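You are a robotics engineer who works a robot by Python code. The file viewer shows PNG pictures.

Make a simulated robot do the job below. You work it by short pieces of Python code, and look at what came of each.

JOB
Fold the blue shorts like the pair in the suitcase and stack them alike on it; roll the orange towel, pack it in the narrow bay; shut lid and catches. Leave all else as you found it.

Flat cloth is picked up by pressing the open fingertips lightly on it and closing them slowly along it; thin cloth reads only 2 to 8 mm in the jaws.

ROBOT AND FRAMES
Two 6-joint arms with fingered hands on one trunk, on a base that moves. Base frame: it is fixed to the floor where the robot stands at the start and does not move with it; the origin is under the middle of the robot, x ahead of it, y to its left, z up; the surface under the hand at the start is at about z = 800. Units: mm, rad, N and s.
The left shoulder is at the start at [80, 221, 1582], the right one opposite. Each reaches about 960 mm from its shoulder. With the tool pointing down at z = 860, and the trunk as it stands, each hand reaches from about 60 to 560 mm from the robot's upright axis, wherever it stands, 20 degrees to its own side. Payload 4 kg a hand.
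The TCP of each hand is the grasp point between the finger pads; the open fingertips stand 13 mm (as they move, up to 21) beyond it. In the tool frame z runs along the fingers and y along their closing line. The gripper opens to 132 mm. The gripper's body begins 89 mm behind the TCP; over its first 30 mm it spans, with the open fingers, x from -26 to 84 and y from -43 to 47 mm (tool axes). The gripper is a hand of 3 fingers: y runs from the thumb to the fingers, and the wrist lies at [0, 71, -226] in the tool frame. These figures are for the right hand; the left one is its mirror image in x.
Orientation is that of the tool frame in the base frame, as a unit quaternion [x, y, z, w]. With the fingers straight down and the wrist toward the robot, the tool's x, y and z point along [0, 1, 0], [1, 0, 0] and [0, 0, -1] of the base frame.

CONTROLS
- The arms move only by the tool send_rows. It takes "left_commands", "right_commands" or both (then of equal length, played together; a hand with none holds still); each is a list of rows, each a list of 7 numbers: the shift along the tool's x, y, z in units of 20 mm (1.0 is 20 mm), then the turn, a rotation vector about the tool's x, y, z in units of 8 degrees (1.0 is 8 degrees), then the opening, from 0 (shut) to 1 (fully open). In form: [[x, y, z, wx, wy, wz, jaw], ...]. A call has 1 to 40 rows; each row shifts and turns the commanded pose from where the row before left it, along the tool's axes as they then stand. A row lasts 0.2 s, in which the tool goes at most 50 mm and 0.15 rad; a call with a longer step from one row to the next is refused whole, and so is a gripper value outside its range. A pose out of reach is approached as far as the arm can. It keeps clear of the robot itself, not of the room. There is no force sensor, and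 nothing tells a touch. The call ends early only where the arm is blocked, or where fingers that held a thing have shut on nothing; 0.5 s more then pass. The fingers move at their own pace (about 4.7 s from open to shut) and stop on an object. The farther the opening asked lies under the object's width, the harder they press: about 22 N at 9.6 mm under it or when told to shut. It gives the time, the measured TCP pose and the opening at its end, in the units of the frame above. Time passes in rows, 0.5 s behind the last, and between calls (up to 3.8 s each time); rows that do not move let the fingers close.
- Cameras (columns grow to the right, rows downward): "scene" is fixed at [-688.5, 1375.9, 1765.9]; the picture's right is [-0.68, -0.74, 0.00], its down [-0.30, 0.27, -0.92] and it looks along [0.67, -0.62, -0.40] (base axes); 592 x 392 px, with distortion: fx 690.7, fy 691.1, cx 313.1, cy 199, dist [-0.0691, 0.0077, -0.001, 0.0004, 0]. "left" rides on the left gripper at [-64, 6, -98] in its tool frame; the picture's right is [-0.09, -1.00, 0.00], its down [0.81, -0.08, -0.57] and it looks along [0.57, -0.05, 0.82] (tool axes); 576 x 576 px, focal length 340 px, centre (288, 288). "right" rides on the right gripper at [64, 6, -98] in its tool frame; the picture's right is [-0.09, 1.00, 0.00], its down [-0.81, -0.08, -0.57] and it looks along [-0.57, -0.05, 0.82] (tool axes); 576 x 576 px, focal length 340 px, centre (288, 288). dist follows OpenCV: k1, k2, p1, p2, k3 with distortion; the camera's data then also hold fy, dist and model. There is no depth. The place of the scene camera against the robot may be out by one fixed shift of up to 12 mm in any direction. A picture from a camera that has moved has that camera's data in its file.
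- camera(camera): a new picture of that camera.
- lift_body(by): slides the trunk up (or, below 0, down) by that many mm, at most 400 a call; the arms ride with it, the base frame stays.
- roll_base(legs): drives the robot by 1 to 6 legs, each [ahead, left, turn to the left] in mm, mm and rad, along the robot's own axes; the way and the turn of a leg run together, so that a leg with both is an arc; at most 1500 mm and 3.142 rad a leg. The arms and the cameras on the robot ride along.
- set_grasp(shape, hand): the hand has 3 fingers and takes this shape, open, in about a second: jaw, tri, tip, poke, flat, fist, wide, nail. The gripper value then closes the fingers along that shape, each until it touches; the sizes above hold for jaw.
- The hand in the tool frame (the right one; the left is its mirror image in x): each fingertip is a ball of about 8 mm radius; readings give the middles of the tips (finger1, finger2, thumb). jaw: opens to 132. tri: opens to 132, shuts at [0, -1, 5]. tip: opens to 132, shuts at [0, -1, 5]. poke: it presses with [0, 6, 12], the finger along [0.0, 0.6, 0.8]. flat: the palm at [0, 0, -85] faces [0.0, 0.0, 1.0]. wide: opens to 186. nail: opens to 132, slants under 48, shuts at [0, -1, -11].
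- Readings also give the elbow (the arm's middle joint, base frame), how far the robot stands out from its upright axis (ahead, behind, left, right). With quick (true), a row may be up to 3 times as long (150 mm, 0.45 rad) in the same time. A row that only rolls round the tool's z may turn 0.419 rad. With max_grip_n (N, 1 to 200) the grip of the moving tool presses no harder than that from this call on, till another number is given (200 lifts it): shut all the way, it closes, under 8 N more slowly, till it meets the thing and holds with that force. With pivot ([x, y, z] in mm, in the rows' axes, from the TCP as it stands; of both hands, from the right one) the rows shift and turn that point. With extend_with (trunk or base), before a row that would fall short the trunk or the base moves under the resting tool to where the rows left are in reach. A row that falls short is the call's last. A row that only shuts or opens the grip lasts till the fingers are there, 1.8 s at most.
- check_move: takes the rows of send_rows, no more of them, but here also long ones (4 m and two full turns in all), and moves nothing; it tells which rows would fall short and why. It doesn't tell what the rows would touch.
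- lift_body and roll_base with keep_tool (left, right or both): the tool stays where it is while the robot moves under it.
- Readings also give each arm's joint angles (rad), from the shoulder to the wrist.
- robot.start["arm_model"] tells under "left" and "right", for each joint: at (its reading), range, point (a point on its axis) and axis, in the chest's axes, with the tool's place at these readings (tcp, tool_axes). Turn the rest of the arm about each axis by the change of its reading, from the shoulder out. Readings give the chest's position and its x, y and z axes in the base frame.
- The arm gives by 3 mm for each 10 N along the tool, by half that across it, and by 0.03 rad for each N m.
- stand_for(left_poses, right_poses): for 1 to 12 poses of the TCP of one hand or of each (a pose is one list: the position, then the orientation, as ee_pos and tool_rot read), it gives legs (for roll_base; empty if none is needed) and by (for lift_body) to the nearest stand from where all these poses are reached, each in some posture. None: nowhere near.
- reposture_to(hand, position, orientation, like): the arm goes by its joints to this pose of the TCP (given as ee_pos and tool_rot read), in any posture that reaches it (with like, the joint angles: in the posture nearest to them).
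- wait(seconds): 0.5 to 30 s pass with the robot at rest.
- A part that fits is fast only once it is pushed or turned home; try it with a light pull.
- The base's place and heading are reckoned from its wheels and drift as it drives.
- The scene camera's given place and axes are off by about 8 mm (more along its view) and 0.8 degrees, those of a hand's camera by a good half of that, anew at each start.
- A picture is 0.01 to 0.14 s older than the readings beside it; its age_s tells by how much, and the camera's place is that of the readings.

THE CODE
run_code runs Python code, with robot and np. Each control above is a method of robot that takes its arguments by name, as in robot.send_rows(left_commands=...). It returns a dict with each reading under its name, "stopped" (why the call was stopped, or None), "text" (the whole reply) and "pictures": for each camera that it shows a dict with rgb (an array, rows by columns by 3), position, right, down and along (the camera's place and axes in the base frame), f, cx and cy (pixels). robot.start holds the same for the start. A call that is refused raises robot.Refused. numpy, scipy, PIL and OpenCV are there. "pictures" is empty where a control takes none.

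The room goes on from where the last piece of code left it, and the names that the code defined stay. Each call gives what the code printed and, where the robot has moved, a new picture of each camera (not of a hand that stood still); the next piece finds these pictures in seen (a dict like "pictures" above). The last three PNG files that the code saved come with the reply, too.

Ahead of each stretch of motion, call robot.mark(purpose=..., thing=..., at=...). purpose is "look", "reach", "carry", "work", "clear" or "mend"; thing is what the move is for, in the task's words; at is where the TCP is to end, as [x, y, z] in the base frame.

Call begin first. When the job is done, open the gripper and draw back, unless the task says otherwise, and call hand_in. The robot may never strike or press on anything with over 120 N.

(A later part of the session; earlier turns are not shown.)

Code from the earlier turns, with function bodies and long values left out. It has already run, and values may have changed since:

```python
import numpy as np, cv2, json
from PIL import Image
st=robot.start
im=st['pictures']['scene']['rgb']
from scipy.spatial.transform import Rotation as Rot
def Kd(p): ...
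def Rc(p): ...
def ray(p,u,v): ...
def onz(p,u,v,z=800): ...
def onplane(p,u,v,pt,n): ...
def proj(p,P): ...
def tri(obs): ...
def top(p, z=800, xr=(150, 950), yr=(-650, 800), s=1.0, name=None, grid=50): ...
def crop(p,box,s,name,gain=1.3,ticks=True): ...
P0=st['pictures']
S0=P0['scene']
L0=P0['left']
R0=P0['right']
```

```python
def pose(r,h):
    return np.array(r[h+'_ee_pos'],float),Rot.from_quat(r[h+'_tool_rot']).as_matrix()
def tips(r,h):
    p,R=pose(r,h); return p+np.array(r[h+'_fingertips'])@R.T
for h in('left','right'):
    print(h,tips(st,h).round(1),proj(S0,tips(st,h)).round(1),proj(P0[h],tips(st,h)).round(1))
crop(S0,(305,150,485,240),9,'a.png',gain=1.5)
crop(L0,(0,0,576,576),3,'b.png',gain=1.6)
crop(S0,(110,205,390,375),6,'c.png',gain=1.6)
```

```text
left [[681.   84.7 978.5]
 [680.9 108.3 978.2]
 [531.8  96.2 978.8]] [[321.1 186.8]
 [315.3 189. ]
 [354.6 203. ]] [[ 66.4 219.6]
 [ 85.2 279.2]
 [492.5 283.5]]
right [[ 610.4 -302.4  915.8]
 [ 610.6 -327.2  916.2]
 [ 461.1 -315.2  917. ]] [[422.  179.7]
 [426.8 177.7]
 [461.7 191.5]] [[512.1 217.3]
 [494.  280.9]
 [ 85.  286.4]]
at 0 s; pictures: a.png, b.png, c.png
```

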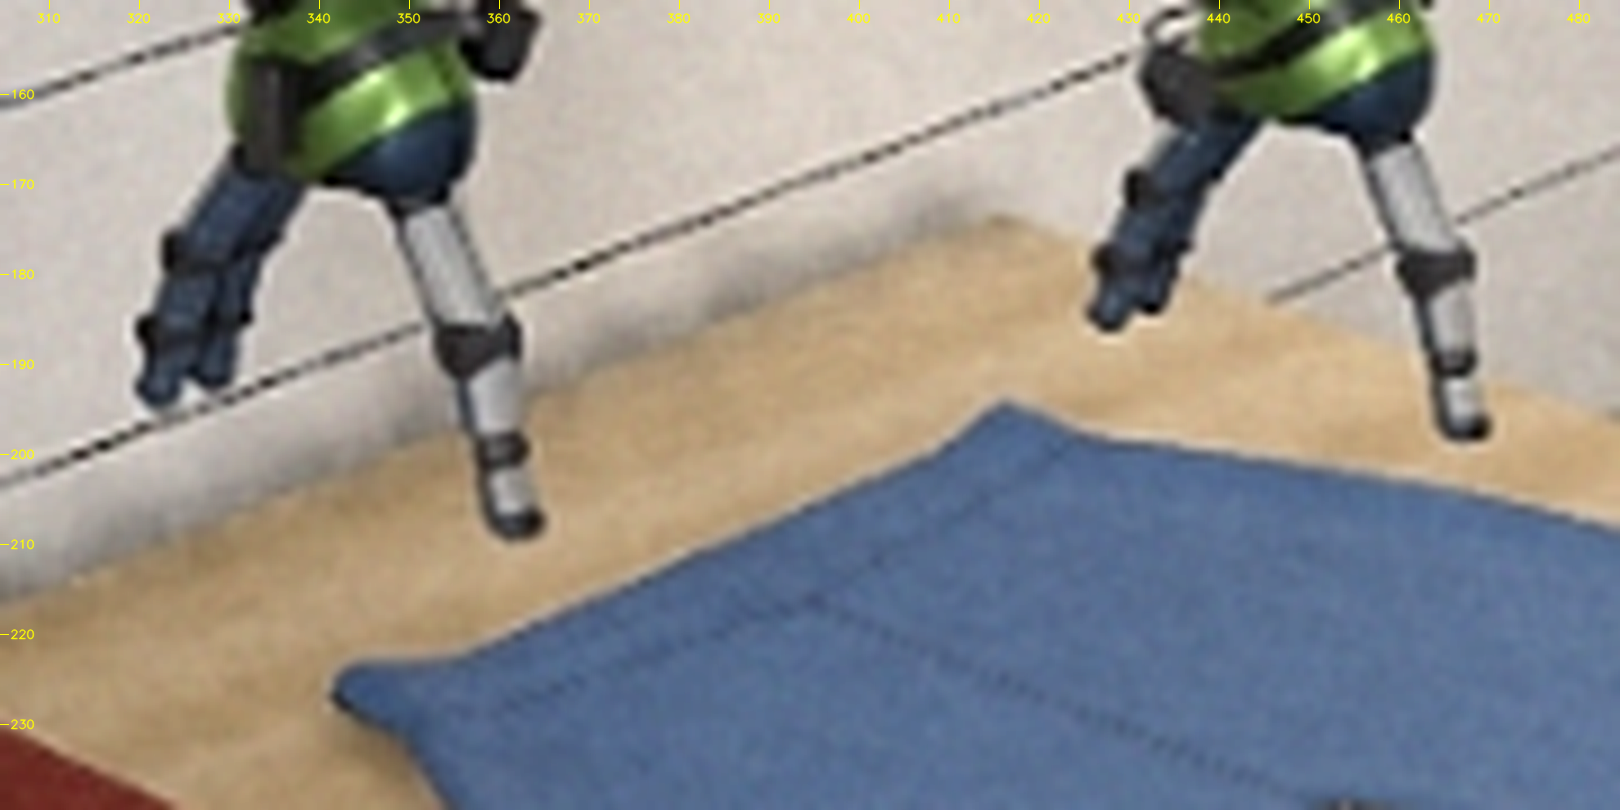

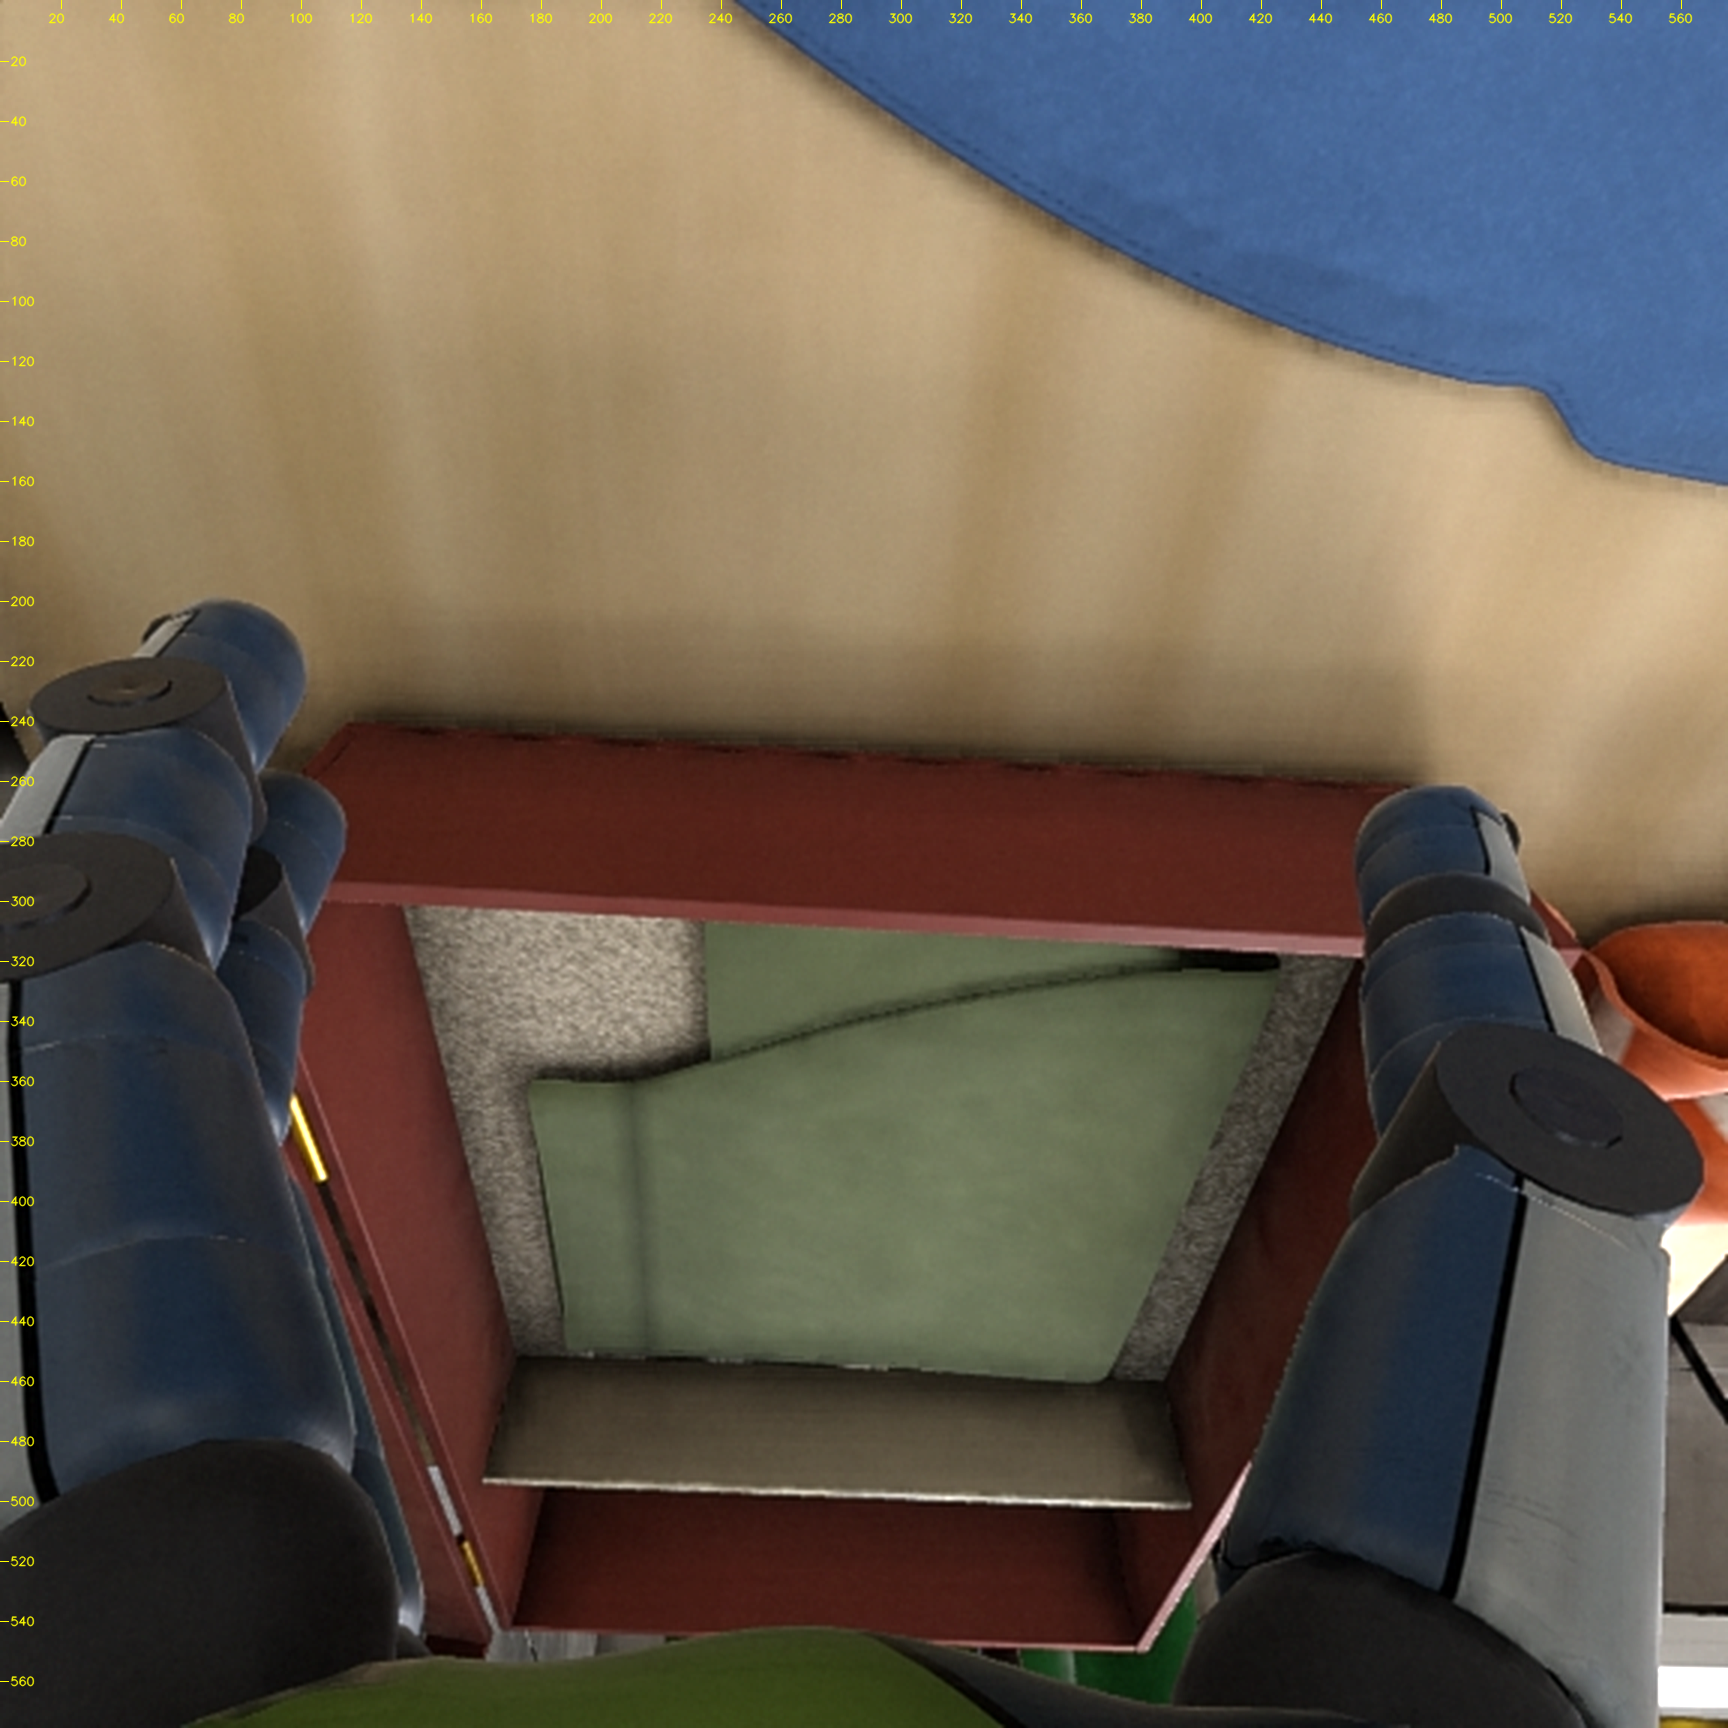

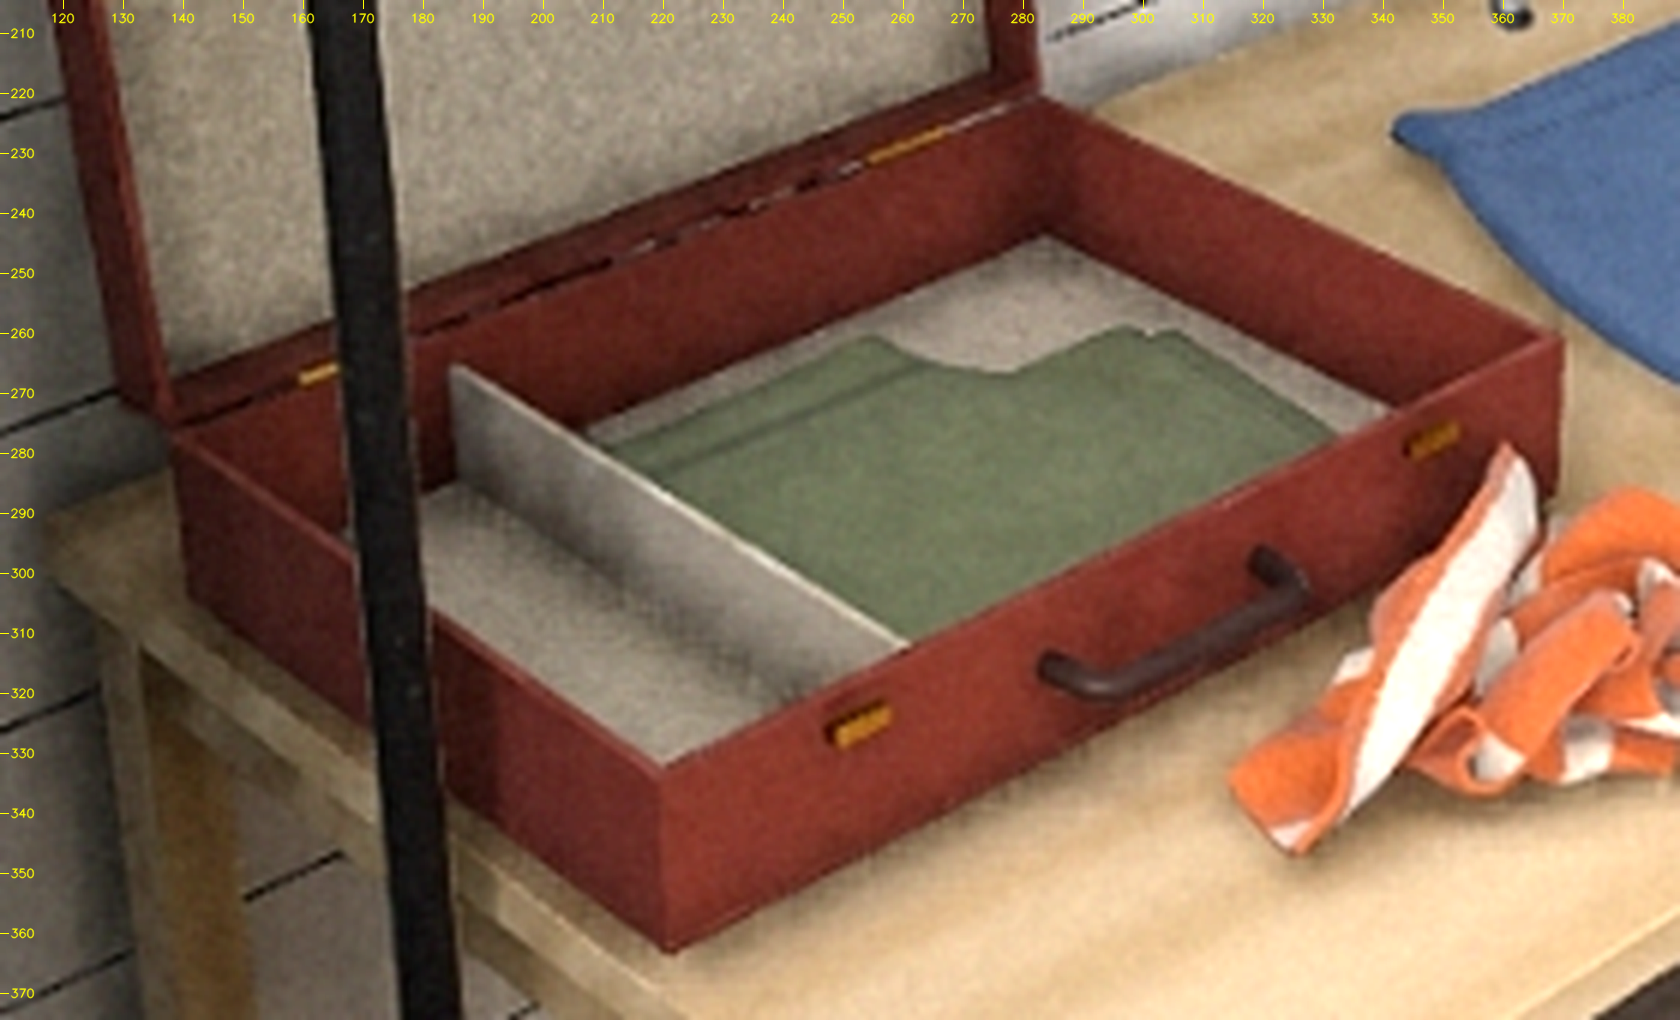

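```python
from scipy.optimize import least_squares
def corr(p,c):
    q=dict(p); R=Rc(p); 
    U,_,Vt=np.linalg.svd(R); R=U@Vt
    R2=Rot.from_rotvec(np.radians(c[3:6])).as_matrix()@R
    q['position']=np.array(p['position'])+R.T@np.array(c[:3]); q['right'],q['down'],q['along']=R2
    return q
names='cx cy yaw hx hy z0 zt zf yd zd gx gy gz n1x n1y n2x n2y crx cry'.split()
x0=np.r_[np.zeros(18),[580,420,0,172,248,800,900,808,115,880,715,335,820,445,65,445,-520,443,-227]]
def model(x):
    m=dict(zip(names,x[18:])); c,s=np.cos(np.radians(m['yaw'])),np.sin(np.radians(m['yaw']))
    B=lambda a,b,z:np.array([m['cx']+c*a-s*b,m['cy']+s*a+c*b,z])
    return m,B
def res(x):
    S=corr(S0,x[:6]);L=corr(L0,x[6:12]);R=corr(R0,x[12:18]);m,B=model(x)
    hx,hy,z0,zt,zf,yd,zd=[m[k] for k in'hx hy z0 zt zf yd zd'.split()];w=8
    r=[]
    def ob(c,P,uv,s): r.extend((proj(c,P)[0]-uv)/s)
    def ln(c,P,Q,uv,s):
        a,b=proj(c,[P,Q]);d=(b-a)/np.linalg.norm(b-a);e=np.array(uv)-a;r.append((d[0]*e[1]-d[1]*e[0])/s)
    for P,uv in zip(np.r_[tips(st,'left'),tips(st,'right')],[(328,190.4),(322.3,192.4),(362,206.9),(427.6,184.2),(432.5,182.3),(467.2,196.2)]): ob(S,P,uv,.6)
    ob(S,B(-hx,hy,zt),(220.3,333.2),.5);ob(S,B(-hx,hy,z0),(221.2,363.3),.5);ob(S,B(-hx,-hy,zt),(370,261.2),.5)
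    ob(S,B(hx,hy,zt),(138.2,276.5),.8);ob(S,B(hx,hy,z0),(140.8,303.7),.8);ob(S,B(hx,-hy,zt),(282.8,220),.8)
    ob(S,B(hx-w,yd,zd),(185,265.5),.7);ob(S,B(hx-w,yd+2,zf),(185.7,285),1);ob(S,B(hx-w,-hy+w,zf),(283.7,243.8),.8)
    G=[m['gx'],m['gy'],m['gz']];ob(S,G,(254.5,260.3),.8);ob(L,G,(176.2,359.5),1)
    ob(L,B(hx,-hy,z0),(116.2,240.2),1.5);ob(L,B(-hx,hy,zt),(381.5,550.2),1.5)
    ob(L,B(hx-w,yd,zd),(160.8,492.8),1);ob(L,B(-hx+w,yd,zd),(396.2,501.2),1)
    ob(L,B(hx-w,yd-2,zf),(171.2,451.8),1.5);ob(L,B(-hx+w,yd-2,zf),(388.8,459.8),1.5)
    for uv in[(112.8,293.5),(451.2,312.2)]: ln(L,B(hx,-hy,zt),B(-hx,-hy,zt),uv,1)
    ln(L,B(hx,-hy,z0),B(-hx,-hy,z0),(466.2,261.5),1.5)
    N=[m['n1x'],m['n1y'],z0+5];ob(L,N,(514.5,129.5),4);ob(S,N,(391,269.1),1.2)
    N=[m['n2x'],m['n2y'],z0+5];ob(R,N,(214,389),3);ob(S,N,(499.5,212.3),1.5)
    N=[m['crx'],m['cry'],z0+4];ob(R,N,(87.5,13),2);ob(S,N,(450.9,239.9),1)
    r.extend(x[:6]/[8,8,12,.6,.6,.6]);r.extend(x[6:12]/[3,3,4,.35,.35,.35]);r.extend(x[12:18]/[3,3,4,.35,.35,.35]);r.append((z0-800)/5)
    return np.array(r)
sol=least_squares(res,x0);X=sol.x
print(sol.cost,X[:18].reshape(3,6).round(2));M,B=model(X);print({k:round(v,1) for k,v in M.items()});print(res(X).round(1))
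CAL={'scene':X[:6],'left':X[6:12],'right':X[12:18]}
def C(p,k): return corr(p,CAL[k])
top(C(S0,'scene'),M['z0']+4,xr=(100,900),name='t_scene.png',s=1.2)
```

```text
14.05022071887253 [[-13.5    4.29 -11.97  -0.38   0.18   0.59]
 [ -1.08  -0.56  -6.94   0.31   0.11   0.19]
 [ -0.26  -2.04  -0.93  -0.21  -0.04   0.06]]
{'cx': np.float64(581.3), 'cy': np.float64(434.4), 'yaw': np.float64(1.5), 'hx': np.float64(174.7), 'hy': np.float64(248.2), 'z0': np.float64(801.4), 'zt': np.float64(883.6), 'zf': np.float64(808.9), 'yd': np.float64(111.4), 'zd': np.float64(866.5), 'gx': np.float64(717.3), 'gy': np.float64(334.7), 'gz': np.float64(815.1), 'n1x': np.float64(438.2), 'n1y': np.float64(63.7), 'n2x': np.float64(448.5), 'n2y': np.float64(-505.9), 'crx': np.float64(445.2), 'cry': np.float64(-224.7)}
[-0.1 -0.3 -0.3 -0.1 -1.1 -0.6  0.5  0.2  0.2  0.1  0.4  0.3 -0.9  0.5
  0.8  0.6 -0.8 -0.1  0.  -0.7  0.6 -0.5  0.5  0.5 -0.  -0.   0.1 -0.7
 -0.6  0.6  0.8  0.8 -0.4  0.3  0.  -0.3  0.9  0.4 -0.3  0.1  0.2 -0.2
  0.5  0.1 -1.   0.3  0.   0.1  0.3  0.3  0.  -0.3 -0.3  0.5 -0.6  1.
  0.5 -0.2 -0.  -0.1 -1.6 -1.7  0.5 -1.  -0.6  0.3  1.  -0.4 -0.2 -1.7
  0.9  0.3  0.5 -0.1 -0.7 -0.2 -0.6 -0.1  0.2  0.3]
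at 0 s; pictures: t_scene.png
```

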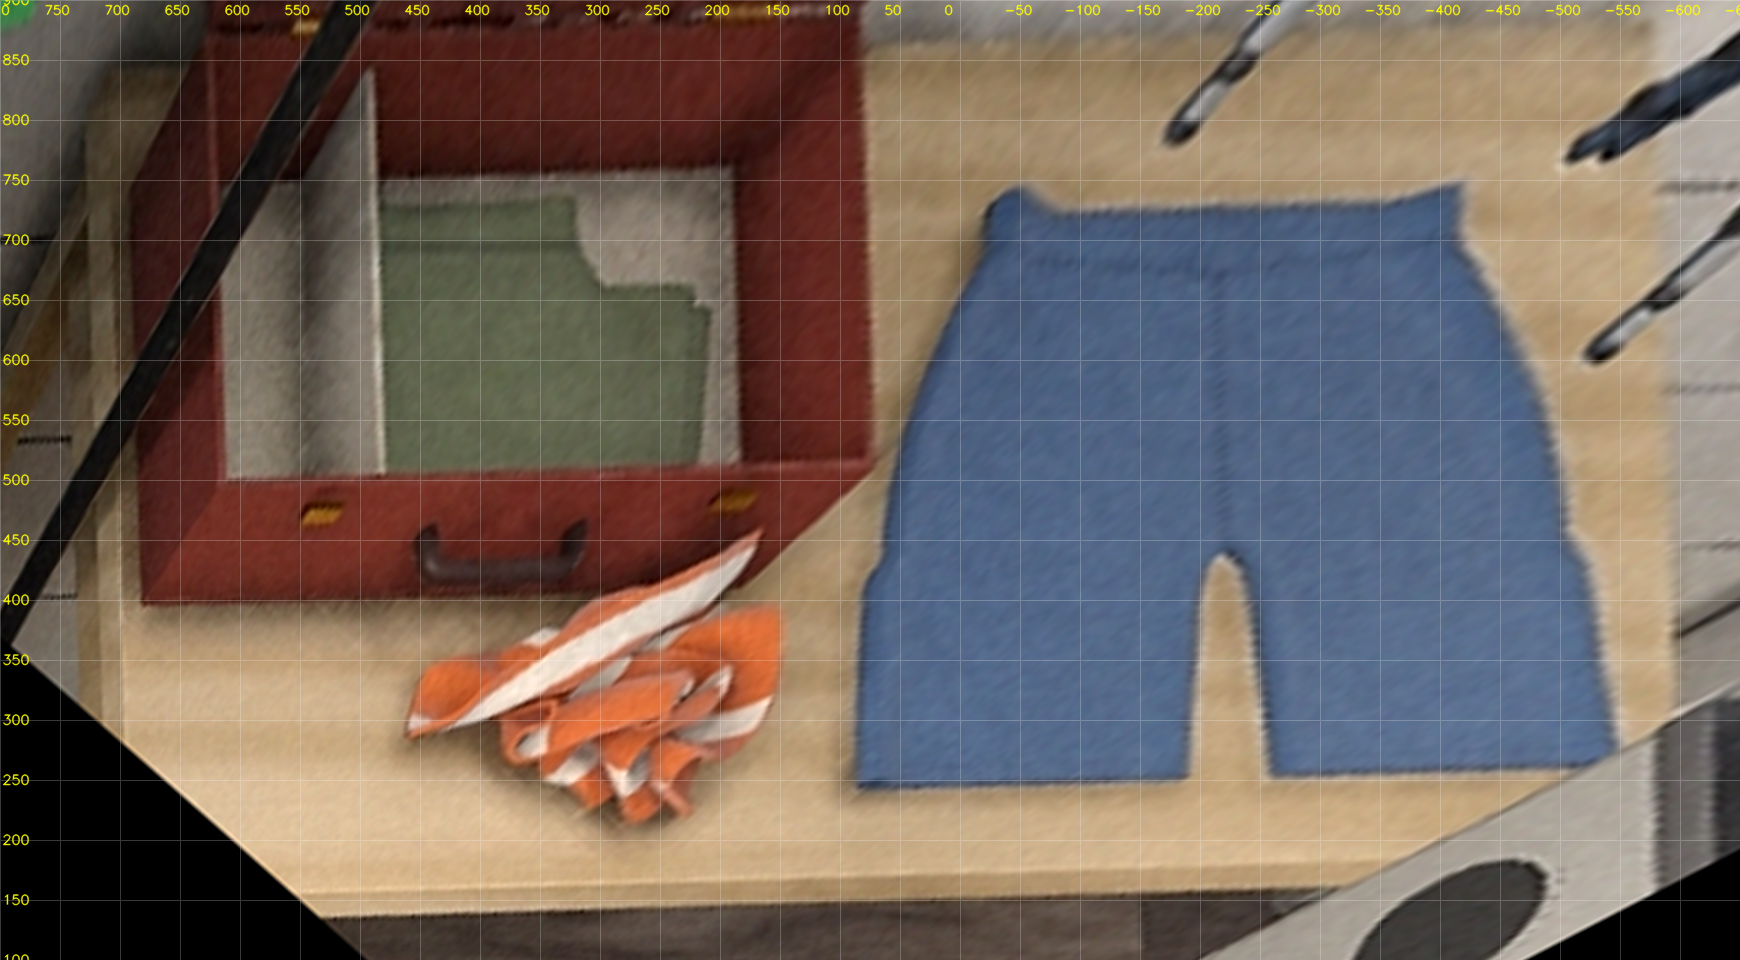

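```python
AM=st['arm_model']
def fk(h,q):
    a=AM[h]; R=np.eye(3); t=np.zeros(3); pts=[]
    for i in range(7):
        ax=np.array(a['axis'][i]);pt=np.array(a['point'][i])
        pts.append(R@pt+t)
        if np.linalg.norm(ax)<.5: continue
        Ri=Rot.from_rotvec(ax/np.linalg.norm(ax)*(q[i]-a['at'][i])).as_matrix()
        t=R@(pt-Ri@pt)+t; R=R@Ri
    T=np.array(a['tool_axes']).T;U,_,Vt=np.linalg.svd(T)
    return R@np.array(a['tcp'])+t,R@(U@Vt),np.array(pts)
IDX=[0,1,3,4,5,6]
def ik(h,p,R,q0,base=(0,0,0),cz=1582):
    Rb=Rot.from_euler('z',base[2]).as_matrix()
    o=np.array([base[0],base[1],cz])+Rb@np.array([4,0,-2.])
    pc=Rb.T@(np.array(p)-o);Rcx=Rb.T@R
    rg=np.array(AM[h]['range'])[IDX]
    def f(x):
        q=np.zeros(7);q[IDX]=x;pp,RR,_=fk(h,q)
        return np.r_[pp-pc,200*Rot.from_matrix(RR@Rcx.T).as_rotvec()]
    s=least_squares(f,np.clip(np.array(q0)[IDX],rg[:,0]+1e-4,rg[:,1]-1e-4),bounds=(rg[:,0],rg[:,1]),max_nfev=60)
    q=np.zeros(7);q[IDX]=s.x
    return q,float(np.linalg.norm(s.fun)),fk(h,q)[2]@Rb.T+o
RD=np.array([[0,1,0],[1,0,0],[0,0,-1.]])
def Rz(d): return Rot.from_euler('z',d,degrees=True).as_matrix()
def Ry(d): return Rot.from_euler('y',d,degrees=True).as_matrix()
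def Rx(d): return Rot.from_euler('x',d,degrees=True).as_matrix()
def ori(yaw=0,fwd=0,side=0):
    # yaw: fingers' side turned to the left; fwd: finger tips point ahead; side: finger tips point to +y
    return Rx(side)@Ry(-fwd)@Rz(yaw)@RD
np.set_printoptions(suppress=True,precision=2,linewidth=160)
for h in('left','right'):
    P=np.array(AM[h]['point']);print(np.linalg.norm(P[3]-P[1]),np.linalg.norm(P[5]-P[3]))
print(ori(0,20,0)[:,2],ori(0,0,20)[:,2],ori(90)[:,1])
qL=st['left_joint angles'];qR=st['right_joint angles']
for cz in(1582,1450,1350,1250):
  for by in(-100,-225):
    print('cz',cz,'by',by)
    for h,q0,path in(('left',qL,[(705,-30,815),(705,-225,990),(705,-410,825)]),('right',qR,[(275,75,815),(275,-225,1090),(275,-540,825)]),('right',qR,[(705,-30,815),(705,-225,990),(705,-410,825)]),('left',qL,[(275,75,815),(275,-225,1090),(275,-540,825)])):
        for yaw in(90,-90):
            q=q0;o=[]
            for p in path:
                q,e,_=ik(h,p,ori(yaw),q,(0,by,0),cz);o.append(round(e))
            print('  ',h,path[0],yaw,o,q)
```

```text
376.91424754179826 344.1665875706124
376.8841333884991 344.149618625388
[ 0.34  0.   -0.94] [ 0.    0.34 -0.94] [0. 1. 0.]
cz 1582 by -100
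   left (705, -30, 815) 90 [87, 40, 187] [-0.67  0.8   0.    0.21  1.2  -0.44  1.24]
   left (705, -30, 815) -90 [102, 79, 222] [-0.74  0.83  0.    0.21 -0.52 -0.99 -0.53]
   right (275, 75, 815) 90 [13, 237, 113] [ 0.48  0.51  0.    0.03 -1.12 -0.94 -1.19]
   right (275, 75, 815) -90 [0, 0, 0] [ 0.98  0.01  0.    1.2   0.37 -1.8   0.57]
   right (705, -30, 815) 90 [136, 15, 77] [ 0.05  0.72  0.    0.21 -0.88 -0.87 -1.05]
   right (705, -30, 815) -90 [110, 3, 87] [ 0.23  0.73  0.    0.21  0.76 -0.99  0.89]
   left (275, 75, 815) 90 [0, 0, 85] [-1.26  0.72  0.    0.21  1.07 -0.19  1.85]
   left (275, 75, 815) -90 [0, 105, 146] [-1.3   0.79  0.    0.21 -0.17 -1.23 -0.19]
cz 1582 by -225
   left (705, -30, 815) 90 [83, 14, 137] [-0.53  0.76  0.    0.21  1.09 -0.55  1.23]
   left (705, -30, 815) -90 [85, 41, 170] [-0.63  0.8   0.    0.21 -0.58 -1.03 -0.62]
   right (275, 75, 815) 90 [73, 193, 122] [-0.08  0.44  0.    0.03 -0.93 -1.25 -0.83]
   right (275, 75, 815) -90 [7, 246, 95] [ 0.76  0.51  0.    0.03  0.52 -1.47  0.5 ]
   right (705, -30, 815) 90 [178, 41, 81] [-0.14  0.73  0.    0.21 -0.8  -0.96 -0.94]
   right (705, -30, 815) -90 [146, 14, 77] [ 0.03  0.72  0.    0.21  0.84 -0.91  1.  ]
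   left (275, 75, 815) 90 [0, 0, 10] [-1.18  0.65  0.    0.21  0.94 -0.31  1.92]
   left (275, 75, 815) -90 [0, 88, 77] [-1.26  0.74  0.    0.21 -0.2  -1.37 -0.23]
cz 1450 by -100
   left (705, -30, 815) 90 [22, 1, 120] [-0.66  0.93  0.    0.21  0.95 -0.56  1.54]
   left (705, -30, 815) -90 [41, 44, 165] [-0.75  0.97  0.    0.21 -0.5  -1.19 -0.61]
   right (275, 75, 815) 90 [25, 109, 0] [ 0.65 -0.36  0.    1.94 -0.59 -1.18 -2.11]
   right (275, 75, 815) -90 [0, 44, 32] [ 0.95 -0.16  0.    1.76  0.43 -2.01  0.76]
   right (705, -30, 815) 90 [76, 19, 15] [ 0.03  0.89  0.    0.21 -0.77 -1.15 -1.26]
   right (705, -30, 815) -90 [43, 0, 27] [ 0.25  0.9   0.    0.21  0.69 -1.29  1.06]
   left (275, 75, 815) 90 [0, 0, 14] [-1.25  0.89  0.    0.21  0.49 -0.43  2.45]
   left (275, 75, 815) -90 [0, 161, 91] [-1.31  0.95  0.    0.21 -0.17 -1.52 -0.22]
cz 1450 by -225
   left (705, -30, 815) 90 [20, 0, 71] [-0.51  0.92  0.    0.21  0.87 -0.73  1.51]
   left (705, -30, 815) -90 [23, 5, 112] [-0.64  0.95  0.    0.21 -0.55 -1.26 -0.72]
   right (275, 75, 815) 90 [15, 271, 198] [-0.07  0.6   0.    0.03 -0.83 -1.64 -1.12]
   right (275, 75, 815) -90 [0, 0, 2] [ 0.7  -0.34  0.    1.92  0.57 -2.01  1.01]
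   right (705, -30, 815) 90 [119, 5, 20] [-0.16  0.9   0.    0.21 -0.72 -1.26 -1.12]
   right (705, -30, 815) -90 [78, 0, 15] [ 0.05  0.89  0.    0.21  0.75 -1.2   1.2 ]
   left (275, 75, 815) 90 [0, 0, 0] [-1.17  0.36  0.    1.15  0.33 -0.88  2.62]
   left (275, 75, 815) -90 [0, 140, 21] [-1.26  0.9   0.    0.21 -0.2  -1.71 -0.28]
cz 1350 by -100
   left (705, -30, 815) 90 [0, 0, 83] [-0.65  1.06  0.    0.21  0.79 -0.7   1.74]
   left (705, -30, 815) -90 [8, 28, 134] [-0.76  1.09  0.    0.21 -0.49 -1.35 -0.68]
   right (275, 75, 815) 90 [85, 163, 0] [ 0.65 -0.35  0.    2.22 -0.54 -1.43 -2.27]
   right (275, 75, 815) -90 [0, 107, 75] [ 0.9  -0.29  0.    2.11  0.46 -2.01  0.9 ]
   right (705, -30, 815) 90 [43, 37, 16] [ 0.03  1.11  0.    0.03 -0.74 -1.29 -1.34]
   right (705, -30, 815) -90 [7, 0, 0] [ 0.25  0.88  0.    0.53  0.67 -1.61  1.28]
   left (275, 75, 815) 90 [0, 18, 0] [-1.25  0.74  0.    0.8   0.27 -0.89  2.73]
   left (275, 75, 815) -90 [16, 201, 61] [-1.31  1.08  0.    0.21 -0.17 -1.74 -0.25]
cz 1350 by -225
   left (705, -30, 815) 90 [0, 0, 35] [-0.5   1.05  0.    0.21  0.76 -0.91  1.69]
   left (705, -30, 815) -90 [0, 0, 81] [-0.64  1.08  0.    0.21 -0.54 -1.45 -0.81]
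   right (275, 75, 815) 90 [17, 323, 248] [-0.01  0.73  0.    0.03 -0.82 -1.86 -1.35]
   right (275, 75, 815) -90 [0, 56, 39] [ 0.62 -0.44  0.    2.26  0.6  -2.01  1.21]
   right (705, -30, 815) 90 [87, 10, 11] [-0.17  1.12  0.    0.03 -0.7  -1.4  -1.19]
   right (705, -30, 815) -90 [41, 0, 0] [ 0.06  0.76  0.    0.76  0.7  -1.57  1.5 ]
   left (275, 75, 815) 90 [29, 55, 0] [-1.17  0.35  0.    1.45  0.28 -1.16  2.72]
   left (275, 75, 815) -90 [0, 190, 10] [-1.26  0.98  0.    0.33 -0.22 -2.01 -0.33]
cz 1250 by -100
   left (705, -30, 815) 90 [0, 0, 57] [-0.64  1.19  0.    0.21  0.69 -0.86  1.89]
   left (705, -30, 815) -90 [0, 21, 112] [-0.76  1.22  0.    0.21 -0.49 -1.52 -0.75]
   right (275, 75, 815) 90 [132, 95, 0] [ 0.65 -0.23  0.    2.45 -0.54 -1.72 -2.45]
   right (275, 75, 815) -90 [0, 112, 114] [ 0.87 -0.37  0.    2.41  0.5  -2.01  1.03]
   right (705, -30, 815) 90 [20, 45, 40] [ 0.03  1.26  0.    0.03 -0.71 -1.48 -1.47]
   right (705, -30, 815) -90 [0, 0, 0] [ 0.25  0.83  0.    0.92  0.71 -1.87  1.5 ]
   left (275, 75, 815) 90 [9, 65, 0] [-1.25  0.75  0.    1.09  0.22 -1.17  2.81]
   left (275, 75, 815) -90 [280, 291, 41] [-1.31  1.21  0.    0.21 -0.18 -1.94 -0.28]
cz 1250 by -225
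   left (705, -30, 815) 90 [0, 0, 11] [-0.49  1.19  0.    0.21  0.68 -1.09  1.84]
   left (705, -30, 815) -90 [0, 18, 59] [-0.65  1.21  0.    0.21 -0.54 -1.63 -0.89]
   right (275, 75, 815) 90 [45, 362, 294] [ 0.08  0.87  0.    0.03 -0.82 -2.01 -1.61]
   right (275, 75, 815) -90 [0, 96, 74] [ 0.54 -0.51  0.    2.56  0.62 -2.01  1.39]
   right (705, -30, 815) 90 [64, 17, 34] [-0.17  1.26  0.    0.03 -0.69 -1.59 -1.31]
   right (705, -30, 815) -90 [16, 0, 0] [ 0.06  0.76  0.    1.06  0.72 -1.8   1.69]
   left (275, 75, 815) 90 [274, 326, 119] [-1.16  1.25  0.    0.03  0.34 -1.11  2.62]
   left (275, 75, 815) -90 [0, 142, 38] [-1.25  1.24  0.    0.03 -0.22 -2.01 -0.36]
at 0 s; pictures: none, as the robot has not moved
```

```python
def rv(ax,a):
    ax=np.array(ax)/np.linalg.norm(ax);K=np.array([[0,-ax[2],ax[1]],[ax[2],0,-ax[0]],[-ax[1],ax[0],0]])
    return np.eye(3)+np.sin(a)*K+(1-np.cos(a))*K@K
def wrap(a): return (a+np.pi)%(2*np.pi)-np.pi
def sub1(ax,u,v):
    u=u-ax*(ax@u);v=v-ax*(ax@v);return np.arctan2(ax@np.cross(u,v),u@v)
KM={}
for h in('left','right'):
    a=AM[h];P=np.array(a['point']);A=np.array(a['axis']);A=A/np.maximum(np.linalg.norm(A,axis=1,keepdims=True),1e-9)
    T=np.array(a['tool_axes']).T;U,_,Vt=np.linalg.svd(T);T=U@Vt
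    KM[h]=dict(P=P,A=A,T=T,w=T.T@(P[5]-a['tcp']),at=np.array(a['at']),rg=np.array(a['range']))
    print(KM[h]['w'])
def aik(h,p,R,base=(0,0,0),cz=1582,flip=-1):
    k=KM[h];P,A,at=k['P'],k['A'],k['at']
    Rb=rv([0,0,1],base[2]);o=np.array([base[0],base[1],cz])+Rb@np.array([4,0,-2.])
    pc=Rb.T@(np.array(p,float)-o);R=Rb.T@R
    W=pc+R@k['w'];S=P[1]
    d1=sub1(A[0],P[5]-S,W-S);R1=rv(A[0],d1)
    W1=R1.T@(W-S);l1=np.linalg.norm(P[3]-S);l2=np.linalg.norm(P[5]-P[3]);D=np.linalg.norm(W1)
    over=D-(l1+l2)
    c=np.clip((D*D-l1*l1-l2*l2)/(2*l1*l2),-1,1);e=np.arccos(c)
    e0=sub1(A[3],P[3]-S,P[5]-P[3]);d4=e-e0;R4=rv(A[3],d4)
    Wn=P[3]-S+R4@(P[5]-P[3]);d2=sub1(A[1],Wn,W1);R2=rv(A[1],d2)
    Ra=R1@R2@R4;Rw=Ra.T@R@k['T'].T
    v=Rw@A[6];a5,a6,a7=A[4],A[5],A[6]
    ang=np.arccos(np.clip(a5@v,-1,1));ang0=np.arccos(a5@a7)
    sg=1 if np.arccos(a5@rv(a6,.01)@a7)>ang0 else -1
    d6=sg*(ang-ang0) if flip<0 else sg*(-ang-ang0)
    R6=rv(a6,d6);d5=sub1(a5,R6@a7,v);R5=rv(a5,d5)
    d7=sub1(a7,a6,(R5@R6).T@Rw@a6)
    q=wrap(at+np.array([d1,d2,0,d4,d5,d6,d7]))
    mg=np.minimum(q-k['rg'][:,0],k['rg'][:,1]-q);mg[2]=9
    m=min(mg.min(),-over/100-.02)
    el=Rb@(S+R1@R2@(P[3]-S))+o
    return q,m,el,Rb@W+o
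for h in('left','right'):
    print(aik(h,*pose(st,h)),st[h+'_joint angles'])
def arc(p0,p1,H,n=9):
    t=np.linspace(0,np.pi,n);p0=np.array(p0,float);p1=np.array(p1,float)
    return [p0+(p1-p0)*(1-np.cos(a))/2+np.array([0,0,H*np.sin(a)]) for a in t]
Wp=arc((705,-35,815),(712,-415,825),150);Hp=arc((272,70,815),(285,-530,825),230)
out=[]
for cz in(1582,1500,1420,1340,1260):
  for bx in(0,60):
   for by in(0,-80,-150,-225,-300):
    for hw,hh in(('left','right'),('right','left')):
        bw=max((min(aik(hw,p,ori(y,f),(bx,by,0),cz)[1] for p in Wp),y,f) for y in(90,-90) for f in(0,15))
        bh=max((min(aik(hh,p,ori(y,f),(bx,by,0),cz)[1] for p in Hp),y,f) for y in(90,-90) for f in(0,15))
        out.append((round(min(bw[0],bh[0]),2),cz,bx,by,hw,np.round(bw,2),np.round(bh,2)))
out.sort(key=lambda t:-t[0])
for o in out[:25]:print(o)
```

```text
[   0.02   70.7  -225.6 ]
[  -0.03   70.68 -225.61]
(array([-0.21,  0.81,  0.  ,  0.45,  0.14, -1.95,  0.21]), np.float64(0.03231304398223983), array([ 369.86,  160.79, 1348.98]), array([ 677.5 ,   96.32, 1208.8 ])) [-0.206, 0.759, 0.0, 0.55, 0.143, -1.99, 0.216]
(array([ 0.18,  0.51,  0.  ,  0.8 , -0.13, -2.  , -0.19]), np.float64(0.010823930559394679), array([ 291.72, -258.29, 1272.04]), array([ 607.18, -315.23, 1146.81])) [0.178, 0.487, 0.0, 0.84, -0.126, -2.011, -0.19]
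(np.float64(-0.03), 1420, 60, -80, 'right', array([  0.27, -90.  ,  15.  ]), array([-0.03, 90.  ,  0.  ]))
(np.float64(-0.05), 1420, 0, -80, 'right', array([  0.06, -90.  ,  15.  ]), array([-0.05, 90.  , 15.  ]))
(np.float64(-0.08), 1340, 0, -80, 'right', array([  0.21, -90.  ,  15.  ]), array([-0.08, 90.  ,  0.  ]))
(np.float64(-0.11), 1420, 60, -150, 'right', array([  0.29, -90.  ,  15.  ]), array([-0.11, 90.  ,  0.  ]))
(np.float64(-0.12), 1420, 60, -300, 'left', array([ 0.28, 90.  , 15.  ]), array([ -0.12, -90.  ,   0.  ]))
(np.float64(-0.15), 1340, 0, -150, 'right', array([  0.22, -90.  ,  15.  ]), array([-0.15, 90.  ,  0.  ]))
(np.float64(-0.17), 1420, 0, -150, 'right', array([ -0.17, -90.  ,  15.  ]), array([ 0.01, 90.  ,  0.  ]))
(np.float64(-0.17), 1420, 0, -300, 'left', array([-0.17, 90.  , 15.  ]), array([ -0., -90.,   0.]))
(np.float64(-0.18), 1500, 60, -300, 'left', array([-0.18, 90.  , 15.  ]), array([  0.06, -90.  ,   0.  ]))
(np.float64(-0.18), 1260, 0, 0, 'right', array([ 0.04, 90.  , 15.  ]), array([-0.18, 90.  , 15.  ]))
(np.float64(-0.19), 1500, 60, -150, 'right', array([ -0.19, -90.  ,  15.  ]), array([ 0.07, 90.  ,  0.  ]))
(np.float64(-0.2), 1340, 0, -300, 'left', array([ 0.2, 90. , 15. ]), array([ -0.2, -90. ,   0. ]))
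(np.float64(-0.2), 1340, 60, -80, 'right', array([  0.12, -90.  ,  15.  ]), array([-0.2, 90. ,  0. ]))
(np.float64(-0.23), 1420, 60, -225, 'right', array([ -0.03, -90.  ,  15.  ]), array([-0.23, 90.  ,  0.  ]))
(np.float64(-0.23), 1260, 60, 0, 'right', array([-0.06, 90.  , 15.  ]), array([-0.23, 90.  ,  0.  ]))
(np.float64(-0.26), 1340, 60, -150, 'right', array([  0.19, -90.  ,  15.  ]), array([-0.26, 90.  ,  0.  ]))
(np.float64(-0.26), 1340, 60, -300, 'left', array([ 0.2, 90. , 15. ]), array([ -0.26, -90.  ,   0.  ]))
(np.float64(-0.27), 1420, 60, -225, 'left', array([-0.04, 90.  , 15.  ]), array([ -0.27, -90.  ,  15.  ]))
(np.float64(-0.29), 1340, 60, 0, 'right', array([ 0.06, 90.  , 15.  ]), array([-0.29, 90.  , 15.  ]))
(np.float64(-0.31), 1260, 0, -80, 'right', array([  0.09, -90.  ,  15.  ]), array([-0.31, 90.  , 15.  ]))
(np.float64(-0.32), 1340, 0, -225, 'left', array([-0.12, 90.  , 15.  ]), array([ -0.32, -90.  ,  15.  ]))
(np.float64(-0.32), 1340, 0, -225, 'right', array([ -0.1, -90. ,  15. ]), array([-0.32, 90.  , 15.  ]))
(np.float64(-0.36), 1260, 60, -80, 'right', array([ -0.01, -90.  ,  15.  ]), array([-0.36, 90.  ,  0.  ]))
(np.float64(-0.38), 1340, 0, 0, 'right', array([ 0.16, 90.  , 15.  ]), array([-0.38, 90.  , 15.  ]))
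(np.float64(-0.38), 1260, 0, -150, 'right', array([  0.14, -90.  ,  15.  ]), array([-0.38, 90.  , 15.  ]))
at 0 s; pictures: none, as the robot has not moved
```

```python
S=C(S0,'scene');L=C(L0,'left')
for z in(1500,1400,1300,1200,1100):
    a=onz(S,30,142,z);b=onz(S,129,201,z);print(z,a,b,np.linalg.norm(a-b))
for z in(1600,1500,1400):
    print('rail',z,onz(S,0,61,z),onz(S,130,42,z))
print('post',onz(S,182,390,800),onz(S,160,120,1400))
print(onplane(L,370,555,(0,1000,0),(0,1,0)),onplane(L,370,555,(0,900,0),(0,1,0)))
out=[]
for cz in(1500,1460,1420,1380,1340):
  for bx in(-40,0,40):
    for by in(0,-60,-120):
     for hw,hh in(('left','right'),('right','left')):
        bw=max((round(min(aik(hw,p,ori(y,f),(bx,by,0),cz)[1] for p in[(695,-60,820),(695,-100,900)]),2),y,f) for y in(90,-90,70,-110) for f in(0,8))
        bh=max((round(min(aik(hh,p,ori(y,f),(bx,by,0),cz)[1] for p in[(278,45,820),(278,20,860)]),2),y,f) for y in(90,-90,110,-70) for f in(0,8))
        out.append((min(bw[0],bh[0]),cz,bx,by,hw,np.round(bw,2),np.round(bh,2)))
out.sort(key=lambda t:-t[0])
for o in out[:25]:print(o)
```

```text
1500 [ 122.51 1119.05 1500.  ] [-118.29 1115.09 1500.  ] 240.82491864891185
1400 [ 426.58 1015.83 1400.  ] [  95.53 1010.38 1400.  ] 331.0950037935296
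1300 [ 730.65  912.61 1300.  ] [ 309.34  905.68 1300.  ] 421.3650889381473
1200 [1034.72  809.39 1200.  ] [ 523.15  800.97 1200.  ] 511.635174082765
1100 [1338.79  706.17 1100.  ] [ 736.96  696.27 1100.  ] 601.9052592273828
rail 1600 [ 130.45 1136.46 1600.  ] [ 132.9   967.98 1600.  ]
rail 1500 [ 621.6  981.8 1500. ] [ 625.52  712.3  1500.  ]
rail 1400 [1112.75  827.13 1400.  ] [1118.14  456.61 1400.  ]
post [381.51 795.98 800.  ] [ 392.24  787.42 1400.  ]
[ 327.43 1000.    791.96] [357.   900.   822.39]
(np.float64(0.51), 1420, 40, -120, 'left', array([ 0.51, 90.  ,  8.  ]), array([  0.64, -70.  ,   0.  ]))
(np.float64(0.49), 1380, 40, -120, 'left', array([ 0.49, 90.  ,  8.  ]), array([  0.54, -70.  ,   0.  ]))
(np.float64(0.46), 1340, 0, -120, 'left', array([ 0.46, 90.  ,  8.  ]), array([  0.47, -70.  ,   8.  ]))
(np.float64(0.44), 1460, 40, 0, 'right', array([   0.44, -110.  ,    8.  ]), array([ 0.47, 90.  ,  0.  ]))
(np.float64(0.44), 1380, 40, -60, 'left', array([ 0.57, 90.  ,  8.  ]), array([  0.44, -70.  ,   0.  ]))
(np.float64(0.41), 1420, 40, -60, 'left', array([ 0.41, 90.  ,  8.  ]), array([  0.54, -70.  ,   0.  ]))
(np.float64(0.4), 1340, 40, -120, 'left', array([ 0.4, 90. ,  8. ]), array([  0.44, -70.  ,   8.  ]))
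(np.float64(0.39), 1380, 0, -120, 'left', array([ 0.39, 90.  ,  8.  ]), array([  0.58, -70.  ,   8.  ]))
(np.float64(0.37), 1340, 0, -60, 'left', array([ 0.47, 90.  ,  8.  ]), array([  0.37, -90.  ,   0.  ]))
(np.float64(0.36), 1420, 0, 0, 'right', array([   0.36, -110.  ,    8.  ]), array([ 0.42, 90.  ,  0.  ]))
(np.float64(0.36), 1420, 40, 0, 'right', array([   0.67, -110.  ,    8.  ]), array([ 0.36, 90.  ,  0.  ]))
(np.float64(0.35), 1340, 40, -60, 'left', array([ 0.49, 90.  ,  8.  ]), array([  0.35, -70.  ,   0.  ]))
(np.float64(0.34), 1380, 40, 0, 'left', array([ 0.45, 90.  ,  8.  ]), array([  0.34, -70.  ,   0.  ]))
(np.float64(0.33), 1460, 40, -60, 'right', array([   0.33, -110.  ,    8.  ]), array([ 0.42, 90.  ,  0.  ]))
(np.float64(0.31), 1420, 40, -60, 'right', array([   0.57, -110.  ,    8.  ]), array([ 0.31, 90.  ,  0.  ]))
(np.float64(0.31), 1380, 0, 0, 'right', array([   0.57, -110.  ,    8.  ]), array([ 0.31, 90.  ,  0.  ]))
(np.float64(0.29), 1340, -40, 0, 'right', array([   0.41, -110.  ,    8.  ]), array([ 0.29, 90.  ,  0.  ]))
(np.float64(0.28), 1460, 40, -120, 'left', array([ 0.28, 90.  ,  8.  ]), array([  0.74, -70.  ,   0.  ]))
(np.float64(0.28), 1420, 40, -120, 'right', array([   0.41, -110.  ,    8.  ]), array([ 0.28, 90.  ,  0.  ]))
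(np.float64(0.28), 1380, 0, -60, 'left', array([ 0.28, 90.  ,  8.  ]), array([  0.46, -90.  ,   0.  ]))
(np.float64(0.27), 1340, 0, 0, 'left', array([ 0.31, 90.  ,  8.  ]), array([  0.27, -90.  ,   0.  ]))
(np.float64(0.26), 1380, 0, -60, 'right', array([   0.46, -110.  ,    8.  ]), array([ 0.26, 90.  ,  0.  ]))
(np.float64(0.25), 1420, 0, -60, 'right', array([   0.25, -110.  ,    8.  ]), array([ 0.37, 90.  ,  0.  ]))
(np.float64(0.25), 1420, 40, 0, 'left', array([ 0.25, 90.  ,  8.  ]), array([  0.45, -70.  ,   0.  ]))
(np.float64(0.25), 1380, 40, 0, 'right', array([   0.58, -110.  ,    8.  ]), array([ 0.25, 90.  ,  0.  ]))
at 0 s; pictures: none, as the robot has not moved
```

```python
def segd(a,b,c,d):
    t=np.linspace(0,1,15)[:,None];A=a+(b-a)*t;Bq=c+(d-c)*t
    return np.linalg.norm(A[:,None]-Bq[None],axis=2).min()
def caps(h,p,R,base,cz):
    q,m,el,W=aik(h,p,R,base,cz);Rb=rv([0,0,1],base[2]);sh=np.array([base[0],base[1],cz])+Rb@KM[h]['P'][1]
    p=np.array(p,float);palm=p+R@[0,0,-120];cam=p+R@[64 if h=='right' else -64,6,-105]
    return m,[(sh,el,60),(el,W,52),(W,palm,48),(palm,p,30),(cam,cam,22)],q
def clear(cl,cr): return min(segd(a,b,c,d)-r1-r2 for a,b,r1 in cl for c,d,r2 in cr)
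def foldpath(th,fw,sh,sw):
    a=np.radians(th);s=np.sin(a);u=th/180
    w=np.array([695+6*u,-219+137*np.cos(a),820+118*s]);hm=np.array([278+10*u,-226+252*np.cos(a),820+205*s])
    return (w,ori(-90,fw*min(1,.4+2*u),sw*u**2)),(hm,ori(90,0,-sh*s+0*u))
out=[]
for cz in(1460,1420,1380):
  for base in[(bx,by,np.radians(hd)) for bx in(0,40) for by in(-80,-130,-180) for hd in(0,10,20)]:
    for sh in(0,20):
        ms=[];cs=[]
        for th in range(0,181,20):
            w,hm=foldpath(th,20,sh,25);m1,c1,_=caps('right',*w,base,cz);m2,c2,_=caps('left',*hm,base,cz);ms.append((m1,m2));cs.append(clear(c1,c2))
        ms=np.array(ms);out.append((round(ms.min(),2),round(min(cs)),cz,np.round(base,2),sh,ms.min(0),ms.argmin(0)))
out.sort(key=lambda t:-min(t[0],t[1]/200))
for o in out[:20]:print(o)
```

```text
(np.float64(-0.25), -52, 1460, array([   0., -130.,    0.]), 20, array([-0.25,  0.19]), array([0, 3]))
(np.float64(-0.09), -55, 1460, array([  40., -180.,    0.]), 20, array([-0.09,  0.09]), array([0, 4]))
(np.float64(-0.06), -61, 1460, array([   0.  , -180.  ,    0.17]), 20, array([-0.06,  0.15]), array([0, 2]))
(np.float64(-0.19), -67, 1420, array([   0., -180.,    0.]), 20, array([-0.19,  0.04]), array([0, 2]))
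(np.float64(-0.35), -69, 1460, array([  0., -80.,   0.]), 20, array([-0.35,  0.01]), array([9, 9]))
(np.float64(0.06), -75, 1460, array([  40., -130.,    0.]), 20, array([0.06, 0.12]), array([0, 3]))
(np.float64(0.15), -77, 1460, array([  40.  , -180.  ,    0.17]), 20, array([0.24, 0.15]), array([0, 2]))
(np.float64(0.0), -80, 1460, array([   0.  , -130.  ,    0.17]), 20, array([0.  , 0.18]), array([9, 9]))
(np.float64(-0.4), -69, 1460, array([   0., -180.,    0.]), 0, array([-0.4 ,  0.12]), array([0, 3]))
(np.float64(-0.4), -36, 1460, array([   0., -180.,    0.]), 20, array([-0.4 ,  0.11]), array([0, 2]))
(np.float64(-0.0), -83, 1420, array([  40., -180.,    0.]), 20, array([ 0.13, -0.  ]), array([0, 4]))
(np.float64(-0.09), -84, 1460, array([  40., -180.,    0.]), 0, array([-0.09,  0.05]), array([0, 3]))
(np.float64(-0.04), -84, 1380, array([   0., -180.,    0.]), 20, array([ 0.01, -0.04]), array([0, 1]))
(np.float64(0.16), -85, 1460, array([   0.  , -180.  ,    0.35]), 20, array([0.26, 0.16]), array([0, 2]))
(np.float64(-0.03), -85, 1420, array([   0., -130.,    0.]), 20, array([-0.03,  0.09]), array([0, 3]))
(np.float64(-0.1), -89, 1420, array([  0., -80.,   0.]), 0, array([-0.1 ,  0.16]), array([9, 3]))
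(np.float64(-0.25), -90, 1460, array([   0., -130.,    0.]), 0, array([-0.25,  0.17]), array([0, 3]))
(np.float64(-0.06), -90, 1460, array([ 40., -80.,   0.]), 20, array([-0.06,  0.12]), array([9, 9]))
(np.float64(0.02), -90, 1420, array([  0.  , -80.  ,   0.17]), 0, array([0.12, 0.02]), array([9, 9]))
(np.float64(0.08), -91, 1420, array([   0.  , -180.  ,    0.17]), 20, array([0.16, 0.08]), array([0, 2]))
at 0 s; pictures: none, as the robot has not moved
```

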